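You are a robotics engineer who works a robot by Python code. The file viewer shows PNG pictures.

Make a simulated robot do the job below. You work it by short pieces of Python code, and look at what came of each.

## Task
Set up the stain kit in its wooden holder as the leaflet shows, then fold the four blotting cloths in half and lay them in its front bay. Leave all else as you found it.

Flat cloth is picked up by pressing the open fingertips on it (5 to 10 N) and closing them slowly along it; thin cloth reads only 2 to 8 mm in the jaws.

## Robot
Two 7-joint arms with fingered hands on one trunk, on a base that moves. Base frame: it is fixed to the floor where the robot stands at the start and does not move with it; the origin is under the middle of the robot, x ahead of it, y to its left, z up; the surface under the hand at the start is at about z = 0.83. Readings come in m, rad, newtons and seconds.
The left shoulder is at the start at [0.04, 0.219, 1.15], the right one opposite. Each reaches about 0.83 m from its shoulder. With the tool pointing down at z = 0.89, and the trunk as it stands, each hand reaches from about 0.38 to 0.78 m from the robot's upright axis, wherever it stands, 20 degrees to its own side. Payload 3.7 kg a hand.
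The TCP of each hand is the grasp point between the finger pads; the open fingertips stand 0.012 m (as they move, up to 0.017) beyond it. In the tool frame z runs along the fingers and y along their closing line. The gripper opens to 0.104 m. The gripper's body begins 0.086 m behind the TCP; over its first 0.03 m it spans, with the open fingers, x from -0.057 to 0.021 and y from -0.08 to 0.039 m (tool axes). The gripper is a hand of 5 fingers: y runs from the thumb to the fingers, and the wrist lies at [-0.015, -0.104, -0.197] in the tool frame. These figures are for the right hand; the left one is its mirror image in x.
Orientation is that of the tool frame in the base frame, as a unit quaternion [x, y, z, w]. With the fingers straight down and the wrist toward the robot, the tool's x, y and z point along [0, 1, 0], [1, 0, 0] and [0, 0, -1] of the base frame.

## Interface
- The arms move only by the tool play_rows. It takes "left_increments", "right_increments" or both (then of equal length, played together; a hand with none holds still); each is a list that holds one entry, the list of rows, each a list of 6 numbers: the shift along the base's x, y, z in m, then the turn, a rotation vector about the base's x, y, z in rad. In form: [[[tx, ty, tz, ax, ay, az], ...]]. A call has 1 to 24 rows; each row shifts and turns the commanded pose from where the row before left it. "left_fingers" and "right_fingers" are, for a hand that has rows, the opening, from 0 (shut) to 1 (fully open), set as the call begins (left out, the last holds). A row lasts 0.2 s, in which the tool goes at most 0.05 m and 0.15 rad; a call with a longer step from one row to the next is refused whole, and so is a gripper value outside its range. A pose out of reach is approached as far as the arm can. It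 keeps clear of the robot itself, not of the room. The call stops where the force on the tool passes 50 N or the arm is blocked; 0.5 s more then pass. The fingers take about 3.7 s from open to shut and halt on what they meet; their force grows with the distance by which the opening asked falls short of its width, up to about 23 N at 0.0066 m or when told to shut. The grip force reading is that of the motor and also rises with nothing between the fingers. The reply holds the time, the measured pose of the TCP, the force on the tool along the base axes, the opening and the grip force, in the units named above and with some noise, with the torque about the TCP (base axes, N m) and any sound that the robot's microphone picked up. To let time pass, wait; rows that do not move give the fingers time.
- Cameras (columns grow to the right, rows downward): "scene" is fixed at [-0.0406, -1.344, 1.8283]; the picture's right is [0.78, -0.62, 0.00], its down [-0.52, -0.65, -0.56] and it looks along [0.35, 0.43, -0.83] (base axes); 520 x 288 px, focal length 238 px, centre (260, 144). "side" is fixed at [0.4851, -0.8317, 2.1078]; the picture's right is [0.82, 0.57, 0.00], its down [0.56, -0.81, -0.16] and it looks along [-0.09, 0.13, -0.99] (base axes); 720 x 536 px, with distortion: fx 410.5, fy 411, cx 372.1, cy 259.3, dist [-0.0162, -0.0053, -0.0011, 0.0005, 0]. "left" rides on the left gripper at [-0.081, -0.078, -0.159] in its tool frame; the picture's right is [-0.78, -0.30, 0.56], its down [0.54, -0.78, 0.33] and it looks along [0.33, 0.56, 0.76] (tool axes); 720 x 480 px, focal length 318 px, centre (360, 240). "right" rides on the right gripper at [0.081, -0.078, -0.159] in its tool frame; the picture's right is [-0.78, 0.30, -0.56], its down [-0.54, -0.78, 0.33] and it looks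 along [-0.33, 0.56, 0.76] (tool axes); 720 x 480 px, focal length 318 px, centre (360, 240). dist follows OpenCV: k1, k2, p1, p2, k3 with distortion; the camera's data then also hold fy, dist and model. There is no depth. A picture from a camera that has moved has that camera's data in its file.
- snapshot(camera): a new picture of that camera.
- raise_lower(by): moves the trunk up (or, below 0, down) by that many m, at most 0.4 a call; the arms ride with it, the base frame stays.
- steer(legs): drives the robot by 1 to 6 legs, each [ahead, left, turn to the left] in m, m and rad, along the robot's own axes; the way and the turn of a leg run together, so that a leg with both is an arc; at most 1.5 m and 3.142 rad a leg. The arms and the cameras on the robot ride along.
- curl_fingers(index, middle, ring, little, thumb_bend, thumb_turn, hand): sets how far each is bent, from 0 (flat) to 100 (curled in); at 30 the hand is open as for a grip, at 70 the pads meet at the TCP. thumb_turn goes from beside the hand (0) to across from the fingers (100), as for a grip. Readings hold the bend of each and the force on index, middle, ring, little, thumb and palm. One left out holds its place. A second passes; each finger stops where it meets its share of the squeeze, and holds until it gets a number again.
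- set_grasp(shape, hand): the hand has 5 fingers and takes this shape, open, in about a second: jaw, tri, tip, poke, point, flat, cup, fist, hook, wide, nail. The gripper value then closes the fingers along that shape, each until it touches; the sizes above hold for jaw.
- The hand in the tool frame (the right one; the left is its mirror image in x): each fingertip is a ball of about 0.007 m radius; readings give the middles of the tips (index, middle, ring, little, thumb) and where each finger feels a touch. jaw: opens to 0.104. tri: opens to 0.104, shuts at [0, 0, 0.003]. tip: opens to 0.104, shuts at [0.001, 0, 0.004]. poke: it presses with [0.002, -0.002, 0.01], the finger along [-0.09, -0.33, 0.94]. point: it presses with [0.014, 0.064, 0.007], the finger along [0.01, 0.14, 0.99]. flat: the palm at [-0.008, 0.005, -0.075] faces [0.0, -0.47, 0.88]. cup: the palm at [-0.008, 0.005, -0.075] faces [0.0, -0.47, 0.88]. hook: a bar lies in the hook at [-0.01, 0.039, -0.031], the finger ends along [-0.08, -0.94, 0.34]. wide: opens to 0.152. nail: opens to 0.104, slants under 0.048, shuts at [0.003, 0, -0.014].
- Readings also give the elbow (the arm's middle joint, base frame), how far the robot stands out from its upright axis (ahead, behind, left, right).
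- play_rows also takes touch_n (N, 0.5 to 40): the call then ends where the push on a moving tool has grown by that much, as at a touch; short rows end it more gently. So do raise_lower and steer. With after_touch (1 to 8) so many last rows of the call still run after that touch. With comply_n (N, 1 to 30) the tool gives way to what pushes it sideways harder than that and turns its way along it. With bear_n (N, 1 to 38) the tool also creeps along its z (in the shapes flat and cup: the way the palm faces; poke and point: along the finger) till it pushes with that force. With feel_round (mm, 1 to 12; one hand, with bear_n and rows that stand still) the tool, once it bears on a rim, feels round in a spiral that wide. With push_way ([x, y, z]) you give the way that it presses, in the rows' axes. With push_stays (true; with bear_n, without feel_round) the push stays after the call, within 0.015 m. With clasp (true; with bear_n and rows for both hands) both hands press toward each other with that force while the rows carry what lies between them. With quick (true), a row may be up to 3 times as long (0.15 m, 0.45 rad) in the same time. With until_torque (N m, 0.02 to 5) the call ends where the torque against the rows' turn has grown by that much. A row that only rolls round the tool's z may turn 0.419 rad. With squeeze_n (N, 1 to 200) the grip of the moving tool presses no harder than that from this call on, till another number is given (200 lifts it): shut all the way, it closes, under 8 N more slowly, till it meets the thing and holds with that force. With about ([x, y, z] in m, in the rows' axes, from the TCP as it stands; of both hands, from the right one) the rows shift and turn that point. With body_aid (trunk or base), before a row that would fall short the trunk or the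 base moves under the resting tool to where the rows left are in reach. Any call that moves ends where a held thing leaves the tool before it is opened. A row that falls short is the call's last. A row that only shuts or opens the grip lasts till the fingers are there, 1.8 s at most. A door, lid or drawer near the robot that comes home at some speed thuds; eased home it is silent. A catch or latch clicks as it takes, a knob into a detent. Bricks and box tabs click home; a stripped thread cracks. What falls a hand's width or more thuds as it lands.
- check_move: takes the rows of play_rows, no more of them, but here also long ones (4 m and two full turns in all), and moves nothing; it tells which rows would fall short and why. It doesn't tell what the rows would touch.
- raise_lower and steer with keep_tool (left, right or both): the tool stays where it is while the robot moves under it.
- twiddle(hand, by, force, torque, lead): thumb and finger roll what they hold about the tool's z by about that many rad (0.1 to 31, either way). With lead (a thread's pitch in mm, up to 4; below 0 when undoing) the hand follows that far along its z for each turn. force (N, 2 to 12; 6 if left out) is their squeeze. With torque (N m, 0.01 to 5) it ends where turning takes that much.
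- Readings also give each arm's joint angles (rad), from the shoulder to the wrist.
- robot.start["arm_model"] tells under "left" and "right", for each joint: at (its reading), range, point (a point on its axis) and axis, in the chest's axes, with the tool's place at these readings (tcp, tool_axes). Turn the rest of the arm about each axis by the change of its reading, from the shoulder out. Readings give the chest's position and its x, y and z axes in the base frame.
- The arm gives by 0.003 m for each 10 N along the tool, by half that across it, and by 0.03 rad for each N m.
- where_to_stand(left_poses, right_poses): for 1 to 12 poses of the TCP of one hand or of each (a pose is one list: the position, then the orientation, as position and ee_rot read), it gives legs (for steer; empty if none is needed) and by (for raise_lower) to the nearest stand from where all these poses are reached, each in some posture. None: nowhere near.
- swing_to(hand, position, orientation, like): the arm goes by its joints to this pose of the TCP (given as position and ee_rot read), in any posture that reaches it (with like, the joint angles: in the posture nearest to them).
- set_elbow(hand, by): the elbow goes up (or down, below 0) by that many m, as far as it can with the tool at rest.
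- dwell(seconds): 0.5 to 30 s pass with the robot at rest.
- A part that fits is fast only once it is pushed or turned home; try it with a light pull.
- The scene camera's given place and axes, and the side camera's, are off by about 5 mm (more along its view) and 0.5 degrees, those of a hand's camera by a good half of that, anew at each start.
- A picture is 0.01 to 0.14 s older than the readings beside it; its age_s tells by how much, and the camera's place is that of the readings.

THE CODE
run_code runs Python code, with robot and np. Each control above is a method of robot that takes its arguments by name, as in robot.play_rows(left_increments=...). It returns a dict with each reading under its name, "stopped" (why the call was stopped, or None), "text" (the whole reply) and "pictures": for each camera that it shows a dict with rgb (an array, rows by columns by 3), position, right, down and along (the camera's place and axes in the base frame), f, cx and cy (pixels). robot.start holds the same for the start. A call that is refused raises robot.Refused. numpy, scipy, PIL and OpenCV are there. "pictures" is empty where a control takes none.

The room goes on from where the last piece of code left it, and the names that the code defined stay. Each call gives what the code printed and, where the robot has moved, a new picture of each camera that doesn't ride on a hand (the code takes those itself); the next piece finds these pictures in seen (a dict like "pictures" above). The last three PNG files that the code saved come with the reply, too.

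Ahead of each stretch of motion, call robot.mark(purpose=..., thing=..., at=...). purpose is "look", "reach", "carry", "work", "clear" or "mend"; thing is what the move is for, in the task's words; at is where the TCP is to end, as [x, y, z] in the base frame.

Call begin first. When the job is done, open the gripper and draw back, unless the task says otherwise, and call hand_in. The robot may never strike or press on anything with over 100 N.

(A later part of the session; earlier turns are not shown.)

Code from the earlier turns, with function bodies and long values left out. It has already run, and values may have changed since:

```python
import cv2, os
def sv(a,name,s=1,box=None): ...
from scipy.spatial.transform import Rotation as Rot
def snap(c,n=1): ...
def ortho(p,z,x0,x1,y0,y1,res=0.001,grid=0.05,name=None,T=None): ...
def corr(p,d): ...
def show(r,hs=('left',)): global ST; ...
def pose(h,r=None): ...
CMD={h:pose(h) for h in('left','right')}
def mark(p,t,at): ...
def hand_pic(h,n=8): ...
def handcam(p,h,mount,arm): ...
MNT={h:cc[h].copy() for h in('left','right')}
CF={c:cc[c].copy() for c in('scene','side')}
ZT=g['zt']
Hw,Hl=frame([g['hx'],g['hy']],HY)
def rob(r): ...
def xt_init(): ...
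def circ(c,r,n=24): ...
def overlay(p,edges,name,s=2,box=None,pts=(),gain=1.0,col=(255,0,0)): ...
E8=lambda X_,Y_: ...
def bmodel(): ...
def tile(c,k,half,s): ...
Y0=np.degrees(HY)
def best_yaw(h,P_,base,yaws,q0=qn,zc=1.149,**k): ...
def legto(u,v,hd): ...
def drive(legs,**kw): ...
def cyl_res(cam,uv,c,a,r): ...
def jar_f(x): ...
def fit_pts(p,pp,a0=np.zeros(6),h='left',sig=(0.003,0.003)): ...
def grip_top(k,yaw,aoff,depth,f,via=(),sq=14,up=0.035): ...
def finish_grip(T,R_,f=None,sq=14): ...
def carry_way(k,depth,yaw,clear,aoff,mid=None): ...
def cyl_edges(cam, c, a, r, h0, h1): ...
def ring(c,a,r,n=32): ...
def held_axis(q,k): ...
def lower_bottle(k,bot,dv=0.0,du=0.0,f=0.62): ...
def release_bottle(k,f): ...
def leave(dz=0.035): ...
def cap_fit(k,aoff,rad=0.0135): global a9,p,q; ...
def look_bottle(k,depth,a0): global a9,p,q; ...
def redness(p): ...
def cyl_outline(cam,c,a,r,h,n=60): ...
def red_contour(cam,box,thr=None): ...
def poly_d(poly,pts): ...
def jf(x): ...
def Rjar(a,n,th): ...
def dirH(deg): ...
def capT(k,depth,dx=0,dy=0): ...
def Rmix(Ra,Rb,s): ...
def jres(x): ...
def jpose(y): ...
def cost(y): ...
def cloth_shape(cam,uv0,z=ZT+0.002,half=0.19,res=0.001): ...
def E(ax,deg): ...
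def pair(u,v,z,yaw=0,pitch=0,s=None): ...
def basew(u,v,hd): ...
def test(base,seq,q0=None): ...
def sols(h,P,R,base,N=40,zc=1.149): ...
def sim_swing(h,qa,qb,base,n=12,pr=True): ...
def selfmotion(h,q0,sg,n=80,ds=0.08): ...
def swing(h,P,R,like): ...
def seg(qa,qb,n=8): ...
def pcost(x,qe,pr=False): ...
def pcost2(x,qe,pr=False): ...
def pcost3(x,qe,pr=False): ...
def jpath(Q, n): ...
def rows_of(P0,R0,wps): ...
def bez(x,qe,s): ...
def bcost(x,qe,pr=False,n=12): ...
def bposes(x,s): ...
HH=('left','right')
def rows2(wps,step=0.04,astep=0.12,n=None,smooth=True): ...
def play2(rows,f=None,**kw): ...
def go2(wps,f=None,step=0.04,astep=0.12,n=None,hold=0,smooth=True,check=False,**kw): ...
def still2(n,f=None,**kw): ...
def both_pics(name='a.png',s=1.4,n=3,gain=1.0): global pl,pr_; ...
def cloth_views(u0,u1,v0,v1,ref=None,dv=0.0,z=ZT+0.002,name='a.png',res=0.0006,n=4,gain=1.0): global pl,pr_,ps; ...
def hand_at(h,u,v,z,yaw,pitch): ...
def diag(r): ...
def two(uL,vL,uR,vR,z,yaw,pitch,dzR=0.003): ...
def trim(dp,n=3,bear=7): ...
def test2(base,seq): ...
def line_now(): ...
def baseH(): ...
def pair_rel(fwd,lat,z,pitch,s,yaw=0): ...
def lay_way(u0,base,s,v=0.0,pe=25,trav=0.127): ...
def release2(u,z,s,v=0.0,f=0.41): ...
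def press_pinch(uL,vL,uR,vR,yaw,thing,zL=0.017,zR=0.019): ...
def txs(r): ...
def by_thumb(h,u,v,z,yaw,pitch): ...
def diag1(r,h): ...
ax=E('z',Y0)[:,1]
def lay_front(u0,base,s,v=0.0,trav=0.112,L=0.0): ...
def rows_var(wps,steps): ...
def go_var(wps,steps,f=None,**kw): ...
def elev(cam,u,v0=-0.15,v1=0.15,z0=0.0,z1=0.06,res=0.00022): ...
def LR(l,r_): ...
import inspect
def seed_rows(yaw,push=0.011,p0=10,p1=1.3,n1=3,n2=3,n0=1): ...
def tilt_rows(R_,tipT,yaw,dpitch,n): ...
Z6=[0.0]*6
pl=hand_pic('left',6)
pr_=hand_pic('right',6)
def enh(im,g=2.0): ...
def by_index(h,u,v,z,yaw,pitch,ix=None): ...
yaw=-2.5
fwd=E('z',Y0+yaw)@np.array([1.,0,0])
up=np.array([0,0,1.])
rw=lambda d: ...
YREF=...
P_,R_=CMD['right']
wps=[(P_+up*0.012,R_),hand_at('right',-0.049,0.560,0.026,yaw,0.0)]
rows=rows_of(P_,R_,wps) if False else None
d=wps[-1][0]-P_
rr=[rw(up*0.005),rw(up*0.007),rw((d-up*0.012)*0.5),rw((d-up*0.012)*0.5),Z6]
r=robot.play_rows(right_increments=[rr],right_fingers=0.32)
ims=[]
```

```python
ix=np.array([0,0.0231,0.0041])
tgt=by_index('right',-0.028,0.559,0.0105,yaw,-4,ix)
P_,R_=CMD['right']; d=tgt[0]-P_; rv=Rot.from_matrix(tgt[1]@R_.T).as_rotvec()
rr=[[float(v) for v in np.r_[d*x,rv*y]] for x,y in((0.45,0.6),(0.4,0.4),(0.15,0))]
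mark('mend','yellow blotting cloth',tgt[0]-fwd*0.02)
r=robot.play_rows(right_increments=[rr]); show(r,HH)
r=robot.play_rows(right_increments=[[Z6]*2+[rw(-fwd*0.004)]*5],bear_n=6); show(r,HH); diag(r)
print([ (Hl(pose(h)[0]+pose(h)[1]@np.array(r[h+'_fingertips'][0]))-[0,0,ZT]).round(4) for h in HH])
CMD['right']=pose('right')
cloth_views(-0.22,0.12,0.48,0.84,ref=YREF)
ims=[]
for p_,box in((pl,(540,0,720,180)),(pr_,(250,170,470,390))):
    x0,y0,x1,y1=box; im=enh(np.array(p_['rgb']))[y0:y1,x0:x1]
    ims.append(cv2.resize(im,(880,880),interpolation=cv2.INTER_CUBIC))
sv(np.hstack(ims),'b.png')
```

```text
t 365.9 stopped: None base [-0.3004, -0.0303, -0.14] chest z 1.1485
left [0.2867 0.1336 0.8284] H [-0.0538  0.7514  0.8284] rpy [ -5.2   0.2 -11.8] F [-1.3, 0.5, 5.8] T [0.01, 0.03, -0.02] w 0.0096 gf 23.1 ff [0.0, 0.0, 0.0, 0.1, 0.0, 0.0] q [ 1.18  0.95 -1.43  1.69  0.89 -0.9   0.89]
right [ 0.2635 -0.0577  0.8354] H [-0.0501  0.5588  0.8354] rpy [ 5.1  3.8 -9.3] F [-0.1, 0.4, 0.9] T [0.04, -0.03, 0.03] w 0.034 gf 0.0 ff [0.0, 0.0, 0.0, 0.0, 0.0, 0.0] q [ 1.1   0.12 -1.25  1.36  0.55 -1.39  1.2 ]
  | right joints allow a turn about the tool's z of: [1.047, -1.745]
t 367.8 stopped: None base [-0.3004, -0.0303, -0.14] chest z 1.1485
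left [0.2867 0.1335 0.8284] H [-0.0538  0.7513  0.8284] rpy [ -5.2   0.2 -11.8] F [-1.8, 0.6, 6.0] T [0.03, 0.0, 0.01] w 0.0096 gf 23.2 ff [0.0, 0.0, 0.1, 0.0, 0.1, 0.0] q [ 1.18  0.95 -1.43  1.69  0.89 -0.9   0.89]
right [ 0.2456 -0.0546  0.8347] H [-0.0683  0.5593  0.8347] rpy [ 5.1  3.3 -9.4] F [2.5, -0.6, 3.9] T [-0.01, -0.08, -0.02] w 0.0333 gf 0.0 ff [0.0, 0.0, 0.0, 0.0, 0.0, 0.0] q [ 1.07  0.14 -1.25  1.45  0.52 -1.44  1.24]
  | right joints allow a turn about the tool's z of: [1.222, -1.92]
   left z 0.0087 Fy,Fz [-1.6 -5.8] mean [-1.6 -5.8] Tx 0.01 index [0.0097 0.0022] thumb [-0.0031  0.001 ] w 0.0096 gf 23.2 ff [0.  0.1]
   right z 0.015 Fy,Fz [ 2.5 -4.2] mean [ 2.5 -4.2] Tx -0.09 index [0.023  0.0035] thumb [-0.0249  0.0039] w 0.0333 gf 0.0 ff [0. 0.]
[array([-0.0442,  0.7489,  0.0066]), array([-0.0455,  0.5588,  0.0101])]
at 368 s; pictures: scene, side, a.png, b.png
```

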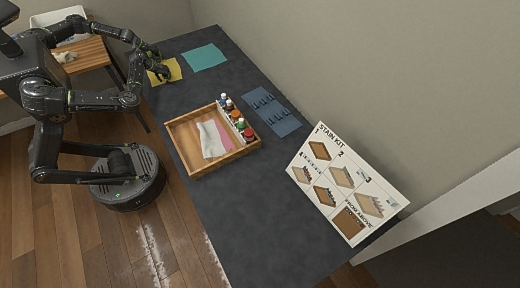

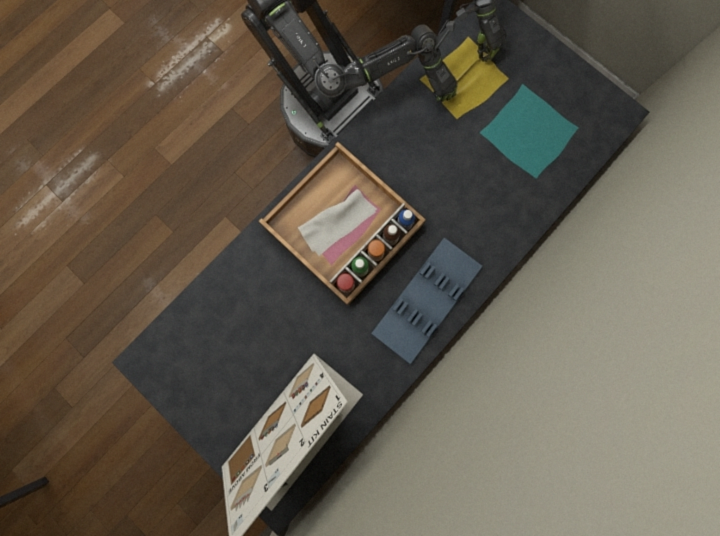

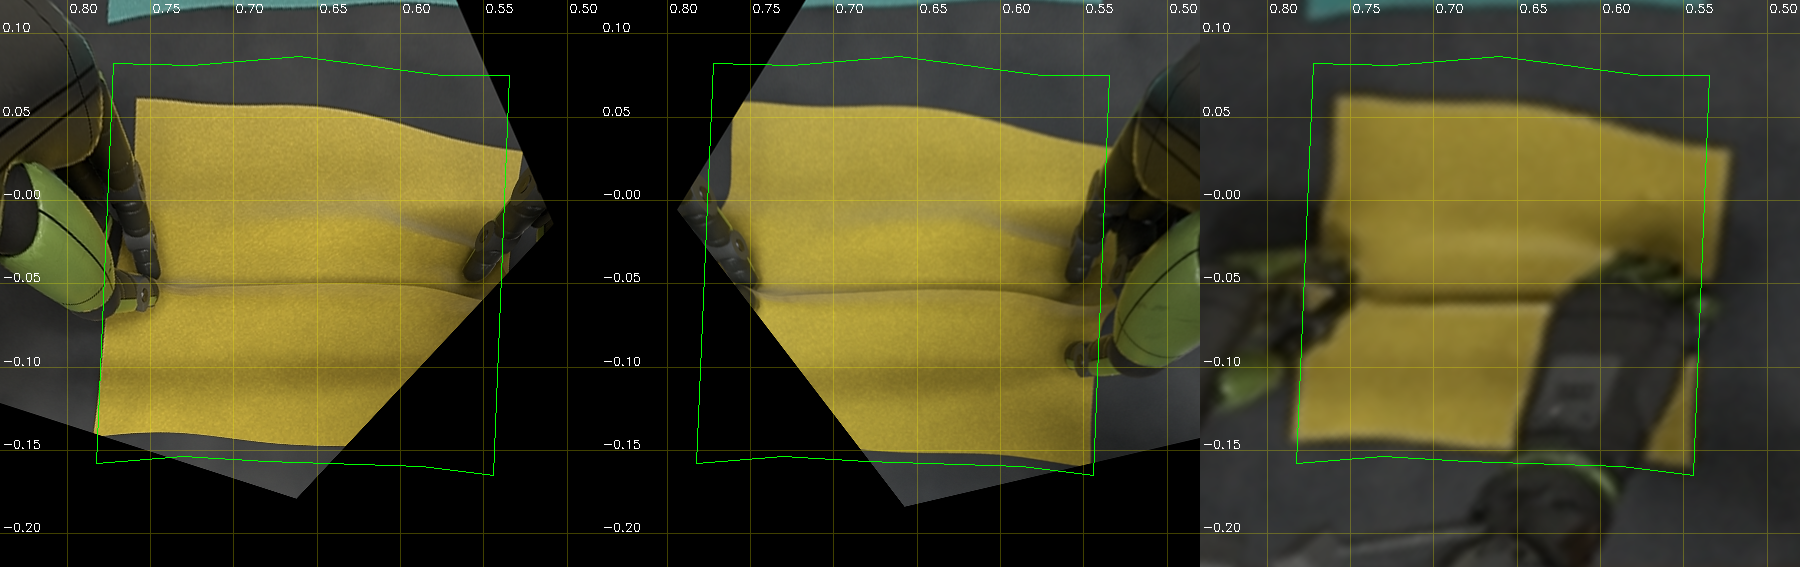

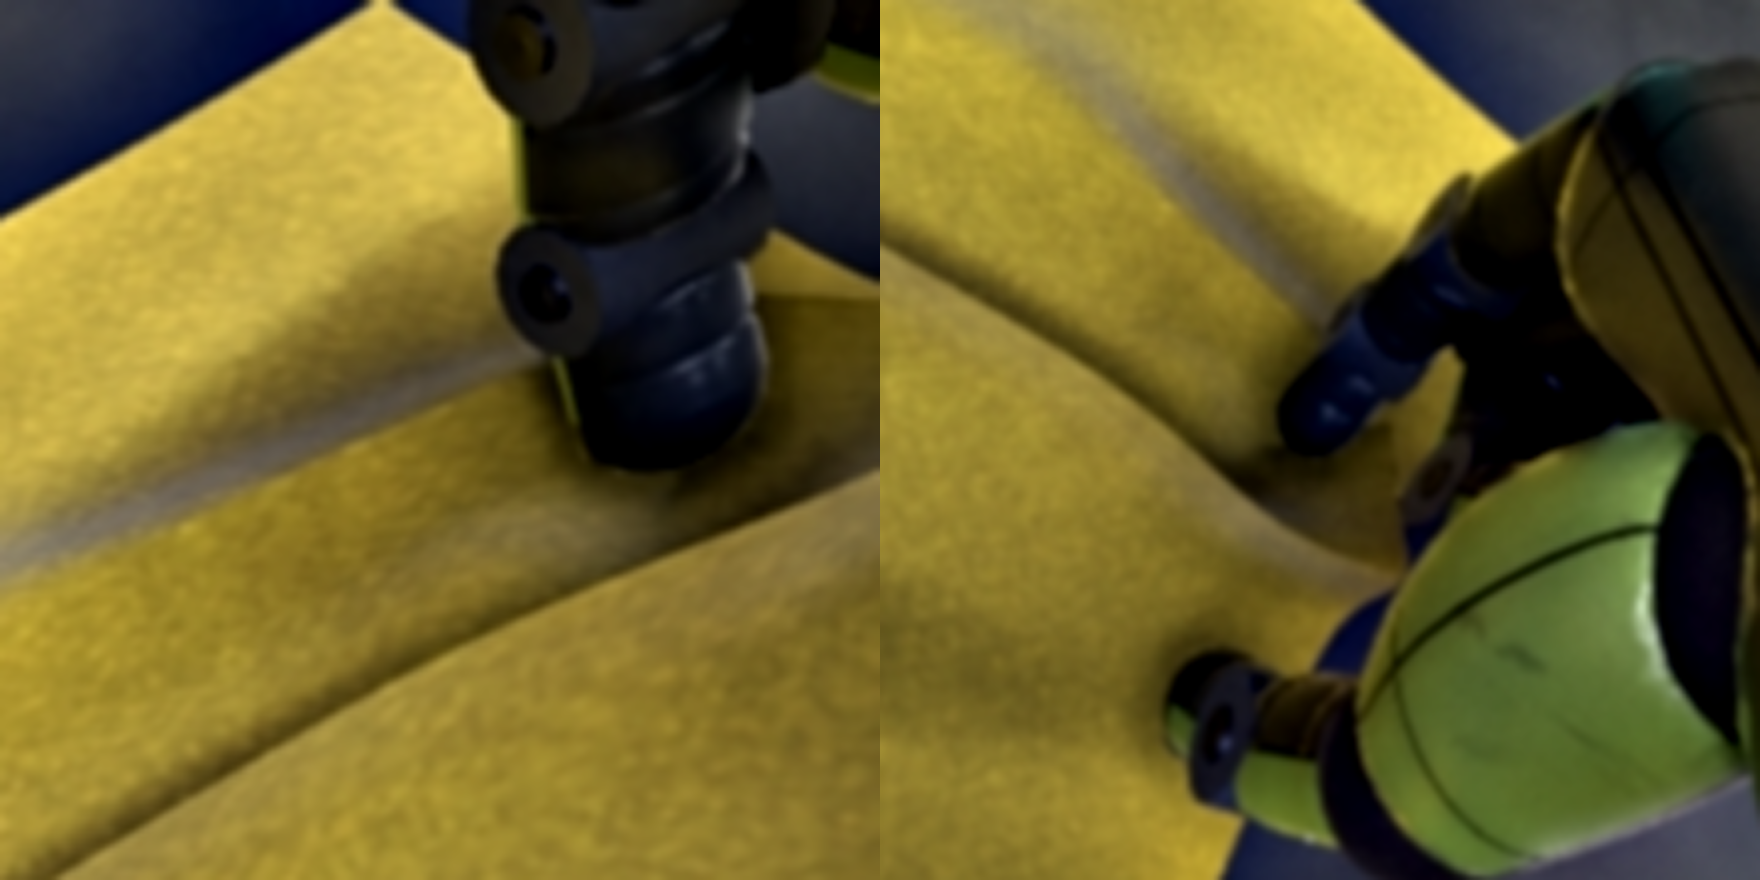

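```python
pl=hand_pic('left',12); pr_=hand_pic('right',12); ps=corr(snap('side',12),CF['side'])
cl=handcam(pl,'left',MNT['left'],np.zeros(6)); cr=handcam(pr_,'right',MNT['right'],np.zeros(6))
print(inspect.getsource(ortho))
import matplotlib; matplotlib.use('Agg'); import matplotlib.pyplot as plt
fig,ax=plt.subplots(3,2,figsize=(16,12))
for j,cam in enumerate((cl,cr)):
    res=0.0002; u0,u1,v0,v1=0.0,0.09,0.52,0.78
    im=ortho(cam,ZT+0.001,u0,u1,v0,v1,res,10,T=Hw).astype(float)
    y=im[...,0]-im[...,2]; pts=[]
    for c in range(20,im.shape[1]-20):
        col=y[20:,c]; k=np.argmax(col>50)
        if 15<k<len(col)-25:
            lo=col[k-15:k-9].mean(); hi=col[k+9:k+15].mean()
            if hi-lo>60: e=k+9-((col[k-9:k+9]-lo)/(hi-lo)).sum(); pts.append((v1-c*res,u1-(e+20)*res))
    pts=np.array(pts); from scipy.ndimage import gaussian_filter1d as gf
    ax[0,j].plot(pts[:,0],pts[:,1]); d1=gf(pts[:,1],8,order=1)/res; ax[1,j].plot(pts[:,0],d1); ax[1,j].set_ylim(-0.4,0.2); ax[2,j].plot(pts[:,0],gf(pts[:,1],12,order=2)/res**2); ax[2,j].set_ylim(-30,30)
    for a in ax[:,j]: a.grid(True)
plt.savefig('a.png',dpi=90)
sv(np.vstack([cv2.resize(enh(np.array(pl['rgb']),2.5)[:330,280:],None,fx=2.6,fy=2.6,interpolation=cv2.INTER_CUBIC),cv2.resize(enh(np.array(pr_['rgb']),2.5)[60:440,:440],None,fx=2.6,fy=2.6,interpolation=cv2.INTER_CUBIC)]),'b.png')
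```

```text
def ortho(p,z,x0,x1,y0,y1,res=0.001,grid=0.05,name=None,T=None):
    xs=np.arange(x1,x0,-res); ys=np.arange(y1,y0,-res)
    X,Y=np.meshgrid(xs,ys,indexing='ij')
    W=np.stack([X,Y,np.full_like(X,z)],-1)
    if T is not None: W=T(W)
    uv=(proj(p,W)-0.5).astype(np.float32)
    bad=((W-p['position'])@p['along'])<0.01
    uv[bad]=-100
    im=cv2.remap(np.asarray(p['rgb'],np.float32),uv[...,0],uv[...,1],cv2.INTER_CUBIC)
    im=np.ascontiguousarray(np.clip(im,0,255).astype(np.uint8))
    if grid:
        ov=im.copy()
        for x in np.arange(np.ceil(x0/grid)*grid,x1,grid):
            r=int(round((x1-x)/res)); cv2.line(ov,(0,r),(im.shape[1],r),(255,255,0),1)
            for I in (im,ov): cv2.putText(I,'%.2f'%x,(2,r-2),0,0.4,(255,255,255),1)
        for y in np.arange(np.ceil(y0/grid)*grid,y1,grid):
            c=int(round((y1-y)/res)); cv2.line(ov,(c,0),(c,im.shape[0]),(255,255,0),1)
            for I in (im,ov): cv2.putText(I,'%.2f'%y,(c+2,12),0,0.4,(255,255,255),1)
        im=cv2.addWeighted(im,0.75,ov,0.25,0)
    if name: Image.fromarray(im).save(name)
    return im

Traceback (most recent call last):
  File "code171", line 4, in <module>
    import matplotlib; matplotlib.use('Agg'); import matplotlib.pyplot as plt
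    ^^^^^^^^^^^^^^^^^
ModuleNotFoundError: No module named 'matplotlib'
at 368 s; pictures: none, as the robot has not moved
```

```python
from scipy.ndimage import gaussian_filter1d as gf
def edge_far(cam,u0,u1,v0,v1,chan=lambda im:im[...,0]-im[...,2],thr=50,res=0.0002):
    im=ortho(cam,ZT+0.001,u0,u1,v0,v1,res,0,T=Hw).astype(float); y=chan(im); pts=[]
    for c in range(im.shape[1]):
        col=y[:,c]; k=np.argmax(col>thr)
        if 15<k<len(col)-25 and im[k-15,c].sum()>30:
            lo=col[k-15:k-9].mean(); hi=col[k+9:k+15].mean()
            if hi-lo>50: e=k+9-((col[k-9:k+9]-lo)/(hi-lo)).sum(); pts.append((v1-c*res,u1-e*res))
    return np.array(pts)
can=np.full((900,1400,3),255,np.uint8)
for x in np.arange(0.52,0.78,0.01): c=int((0.78-x)/0.26*1400); cv2.line(can,(c,0),(c,900),(220,220,220),1); cv2.putText(can,'%.2f'%x,(c,12),0,0.4,(0,0,0),1)
for cam,col in((cl,(255,0,0)),(cr,(0,0,255))):
    pts=edge_far(cam,0.0,0.09,0.52,0.78); X=(0.78-pts[:,0])/0.26*1400
    d1=gf(pts[:,1],8,order=1)/0.0002; d2=gf(pts[:,1],14,order=2)/0.0002**2
    cv2.polylines(can,[np.c_[X,150-d1*900].astype(np.int32)],False,col,1)
    cv2.polylines(can,[np.c_[X,680-np.clip(d2,-25,25)*8].astype(np.int32)],False,col,1)
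sv(can,'a.png')
sv(np.vstack([cv2.resize(enh(np.array(pl['rgb']),2.5)[:330,280:],None,fx=2.6,fy=2.6,interpolation=cv2.INTER_CUBIC),cv2.resize(enh(np.array(pr_['rgb']),2.5)[60:440,:440],None,fx=2.6,fy=2.6,interpolation=cv2.INTER_CUBIC)]),'b.png')
```

```text
at 368 s; pictures: a.png, b.png
```

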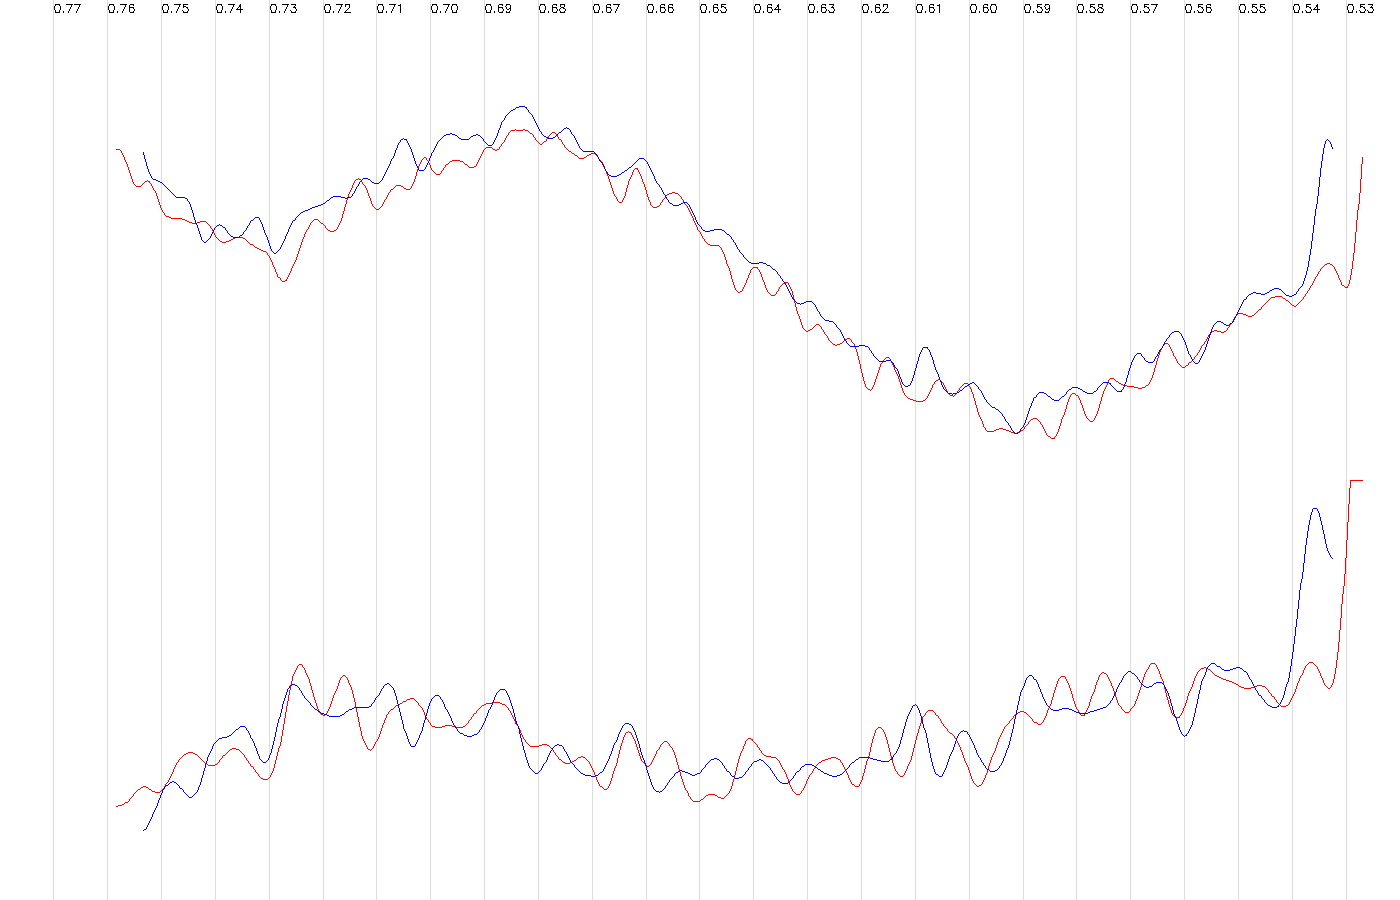

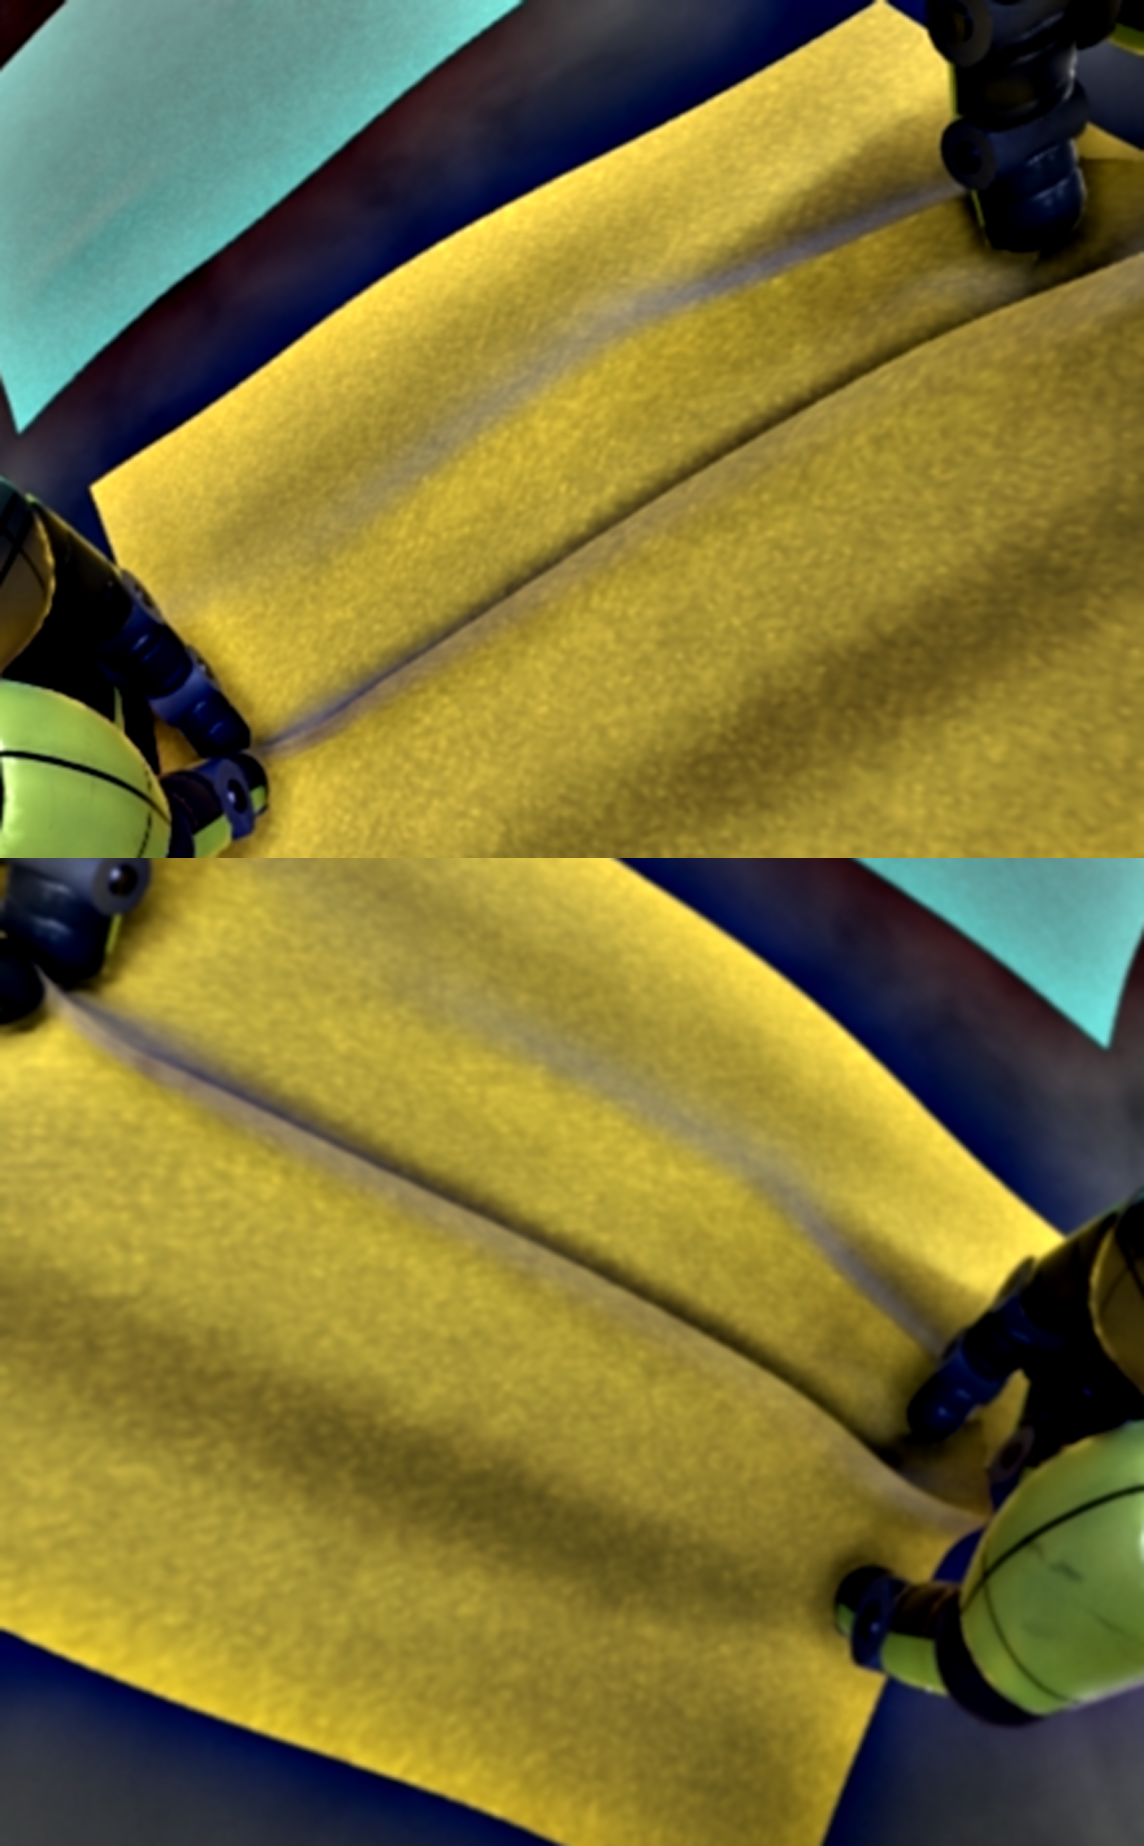

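```python
a_,_=tilt_rows(pose('right')[1],np.array([0,0.023,0.0035]),yaw,2.8,1)
rr=a_+[rw(fwd*0.002-up*0.0003)]*3+[Z6]*4
mark('work','yellow blotting cloth',CMD['right'][0]+fwd*0.005)
r=robot.play_rows(right_increments=[rr],right_fingers=0.0,bear_n=4.5,squeeze_n=200); show(r,HH); diag(r)
CMD['right']=pose('right')
cloth_views(-0.22,0.12,0.48,0.84,ref=YREF)
both_pics('b.png')
```

```text
t 370.0 stopped: None base [-0.3004, -0.0303, -0.14] chest z 1.1485
left [0.2867 0.1335 0.8285] H [-0.0538  0.7513  0.8285] rpy [ -5.3   0.2 -11.8] F [-1.4, 0.1, 5.5] T [-0.03, 0.0, -0.02] w 0.0096 gf 23.2 ff [0.0, 0.0, 0.0, 0.1, 0.0, 0.1] q [ 1.18  0.95 -1.43  1.69  0.89 -0.9   0.89]
right [ 0.2492 -0.055   0.8314] H [-0.0647  0.5594  0.8314] rpy [ 5.   1.1 -9.4] F [0.6, 2.2, 0.6] T [-0.05, 0.02, -0.07] w 0.0166 gf 22.7 ff [0.0, 0.0, 0.1, 0.1, 0.0, 0.1] q [ 1.06  0.14 -1.27  1.45  0.48 -1.42  1.26]
  | right joints allow a turn about the tool's z of: [1.222, -2.094]
   left z 0.0088 Fy,Fz [-1.1 -5.2] mean [-1.3 -5.6] Tx 0.0 index [0.0097 0.0022] thumb [-0.0031  0.001 ] w 0.0096 gf 23.2 ff [0. 0.]
   right z 0.0117 Fy,Fz [ 0.4 -0.5] mean [-1.1 -3.1] Tx -0.01 index [0.0043 0.0005] thumb [ 0.006  -0.0036] w 0.0166 gf 22.7 ff [0. 0.]
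at 370 s; pictures: scene, side, a.png, b.png
```

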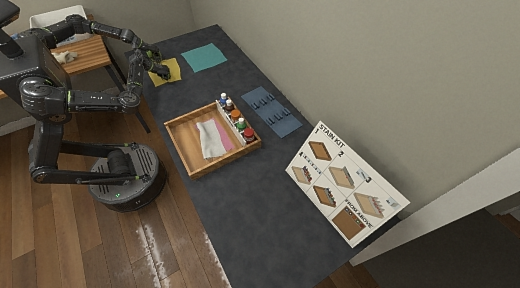

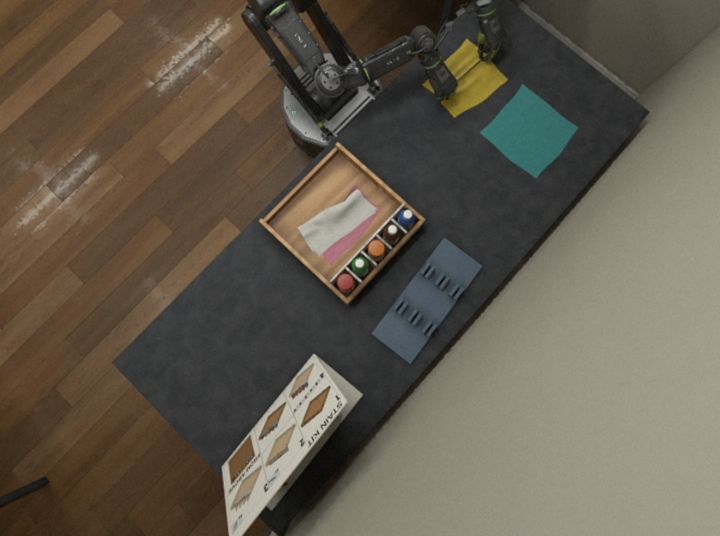

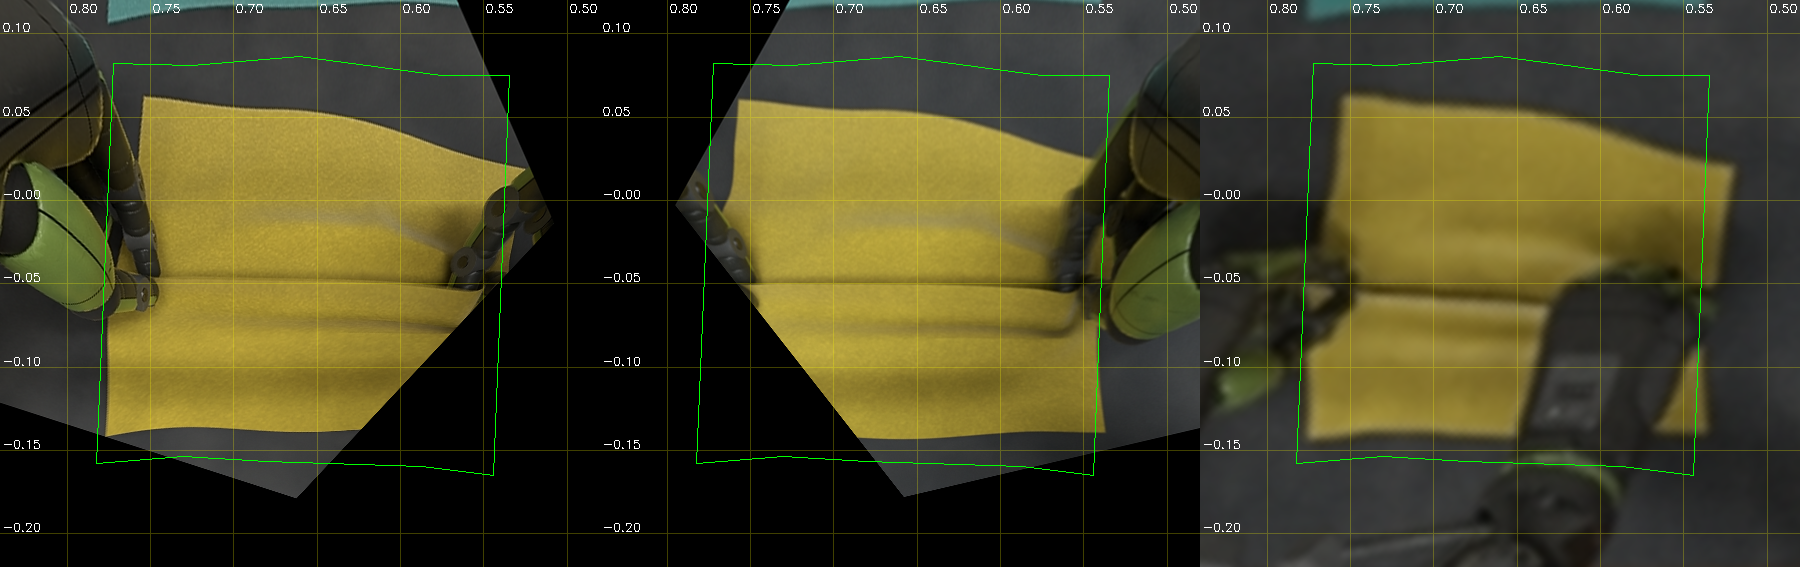

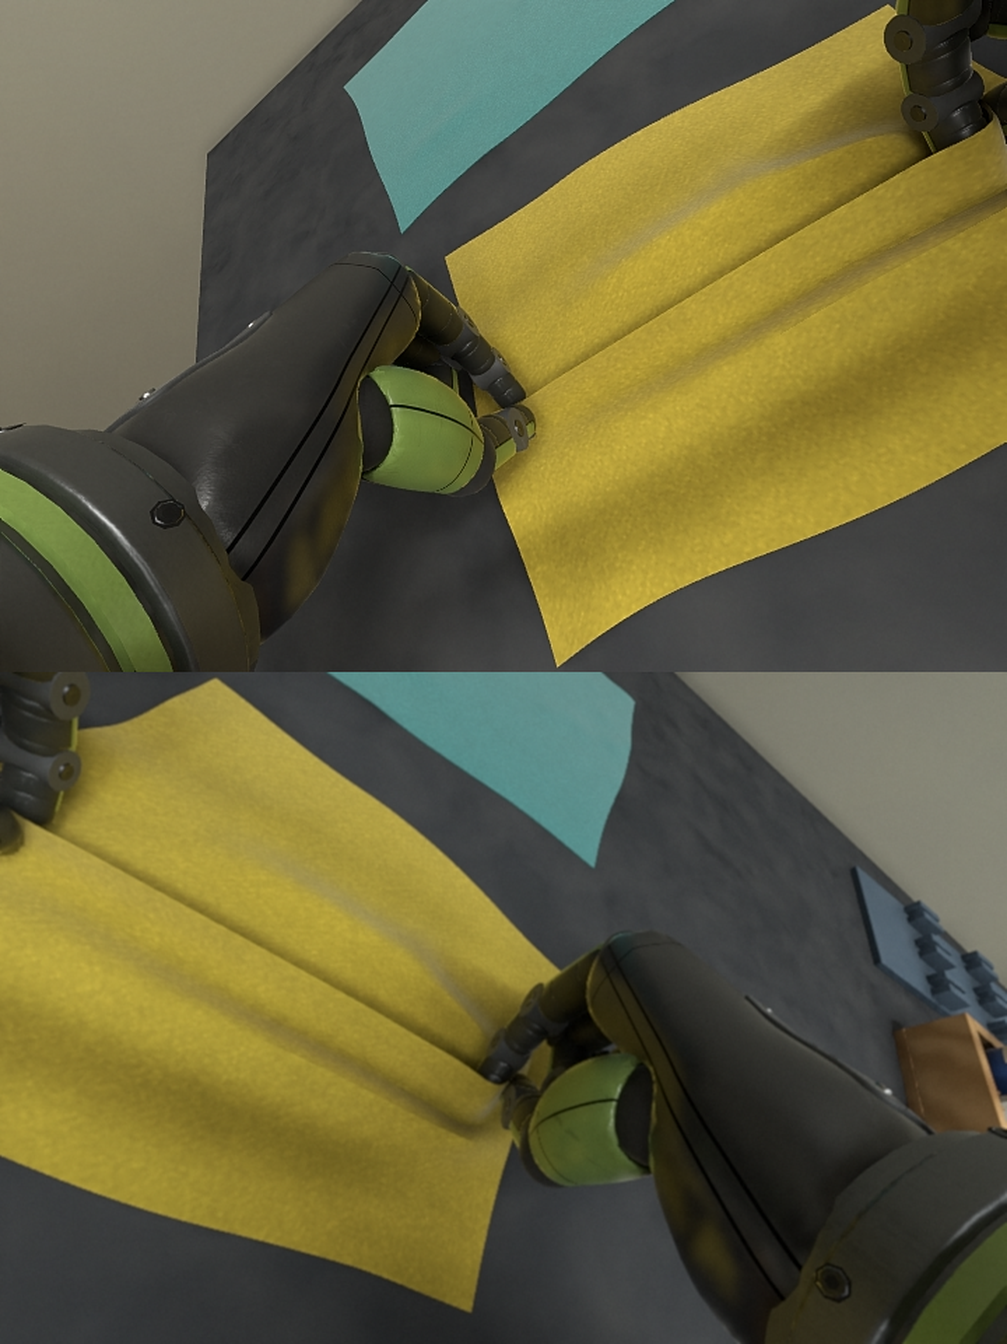

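```python
print(r['right_fingertips'],r['right_bend'],r['right_finger forces'])
pl=hand_pic('left',8); pr_=hand_pic('right',8); ims=[]
for p_,box in((pl,(560,0,720,160)),(pr_,(290,210,450,370))):
    x0,y0,x1,y1=box; im=np.array(p_['rgb'])[y0:y1,x0:x1]; im=(255*(im/255.)**0.7).astype(np.uint8)
    ims.append(cv2.resize(im,(880,880),interpolation=cv2.INTER_CUBIC))
sv(np.hstack(ims),'b.png')
```

```text
[[0.0111, 0.0043, 0.0005], [-0.0089, -0.0037, -0.0539], [-0.0258, -0.0074, -0.0609], [-0.036, -0.0062, -0.0672], [-0.0022, 0.006, -0.0036]] [72.0, 97.0, 99.0, 100.0, 73.0, 100.0] [0.0, 0.0, 0.1, 0.1, 0.0, 0.1]
at 370 s; pictures: b.png
```

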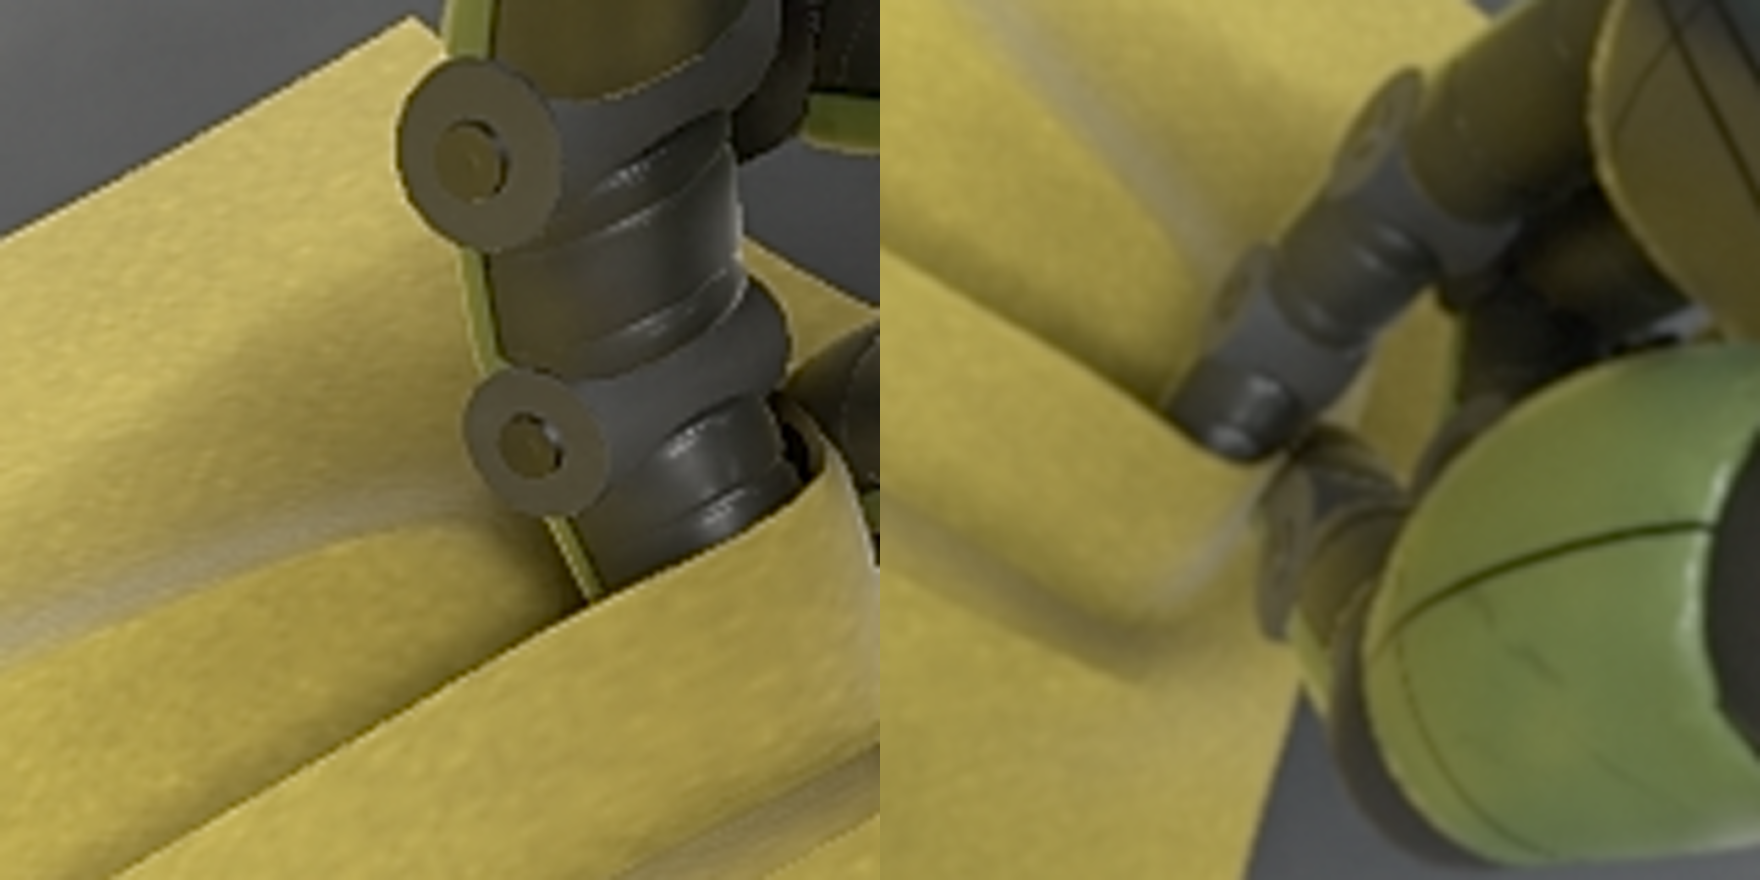

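```python
a_,_=tilt_rows(pose('right')[1],np.zeros(3),yaw,3.0,2)
for x in a_: x[2]+=0.0009
rr=a_+[rw(up*0.0004)]+[Z6]*3
mark('mend','yellow blotting cloth',CMD['right'][0]+up*0.002)
r=robot.play_rows(right_increments=[rr],right_fingers=0.25,bear_n=3.0); show(r,HH); diag(r); print(r['right_fingertips'])
CMD['right']=pose('right')
cloth_views(-0.22,0.12,0.48,0.84,ref=YREF)
both_pics('b.png')
```

```text
t 372.0 stopped: None base [-0.3004, -0.0303, -0.14] chest z 1.1485
left [0.2872 0.1333 0.8286] H [-0.0533  0.7512  0.8286] rpy [ -5.2   0.1 -11.8] F [-1.3, -0.4, 5.3] T [-0.03, -0.05, -0.02] w 0.0092 gf 22.9 ff [0.0, 0.1, 0.0, 0.0, 0.1, 0.0] q [ 1.18  0.95 -1.43  1.69  0.9  -0.9   0.89]
right [ 0.2495 -0.0551  0.8328] H [-0.0644  0.5594  0.8328] rpy [ 4.9 -1.8 -9.7] F [-0.3, -0.1, 0.5] T [0.01, -0.02, -0.01] w 0.0211 gf 3.7 ff [0.0, 0.1, 0.0, 0.1, 0.0, 0.1] q [ 1.05  0.15 -1.29  1.49  0.42 -1.41  1.29]
  | right joints allow a turn about the tool's z of: [1.222, -2.094]
   left z 0.0089 Fy,Fz [-0.9 -5. ] mean [-0.6 -5. ] Tx -0.05 index [0.0097 0.0022] thumb [-0.0031  0.001 ] w 0.0092 gf 22.9 ff [0.  0.1]
   right z 0.0131 Fy,Fz [-0.1 -0.6] mean [ 0.6 -1.9] Tx -0.03 index [0.008  0.0014] thumb [-0.0076 -0.0002] w 0.0211 gf 3.7 ff [0. 0.]
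[[0.001, 0.008, 0.0014], [-0.0078, -0.0033, -0.0522], [-0.025, -0.0069, -0.0597], [-0.0362, -0.0074, -0.066], [0.0006, -0.0076, -0.0002]]
at 372 s; pictures: scene, side, a.png, b.png
```

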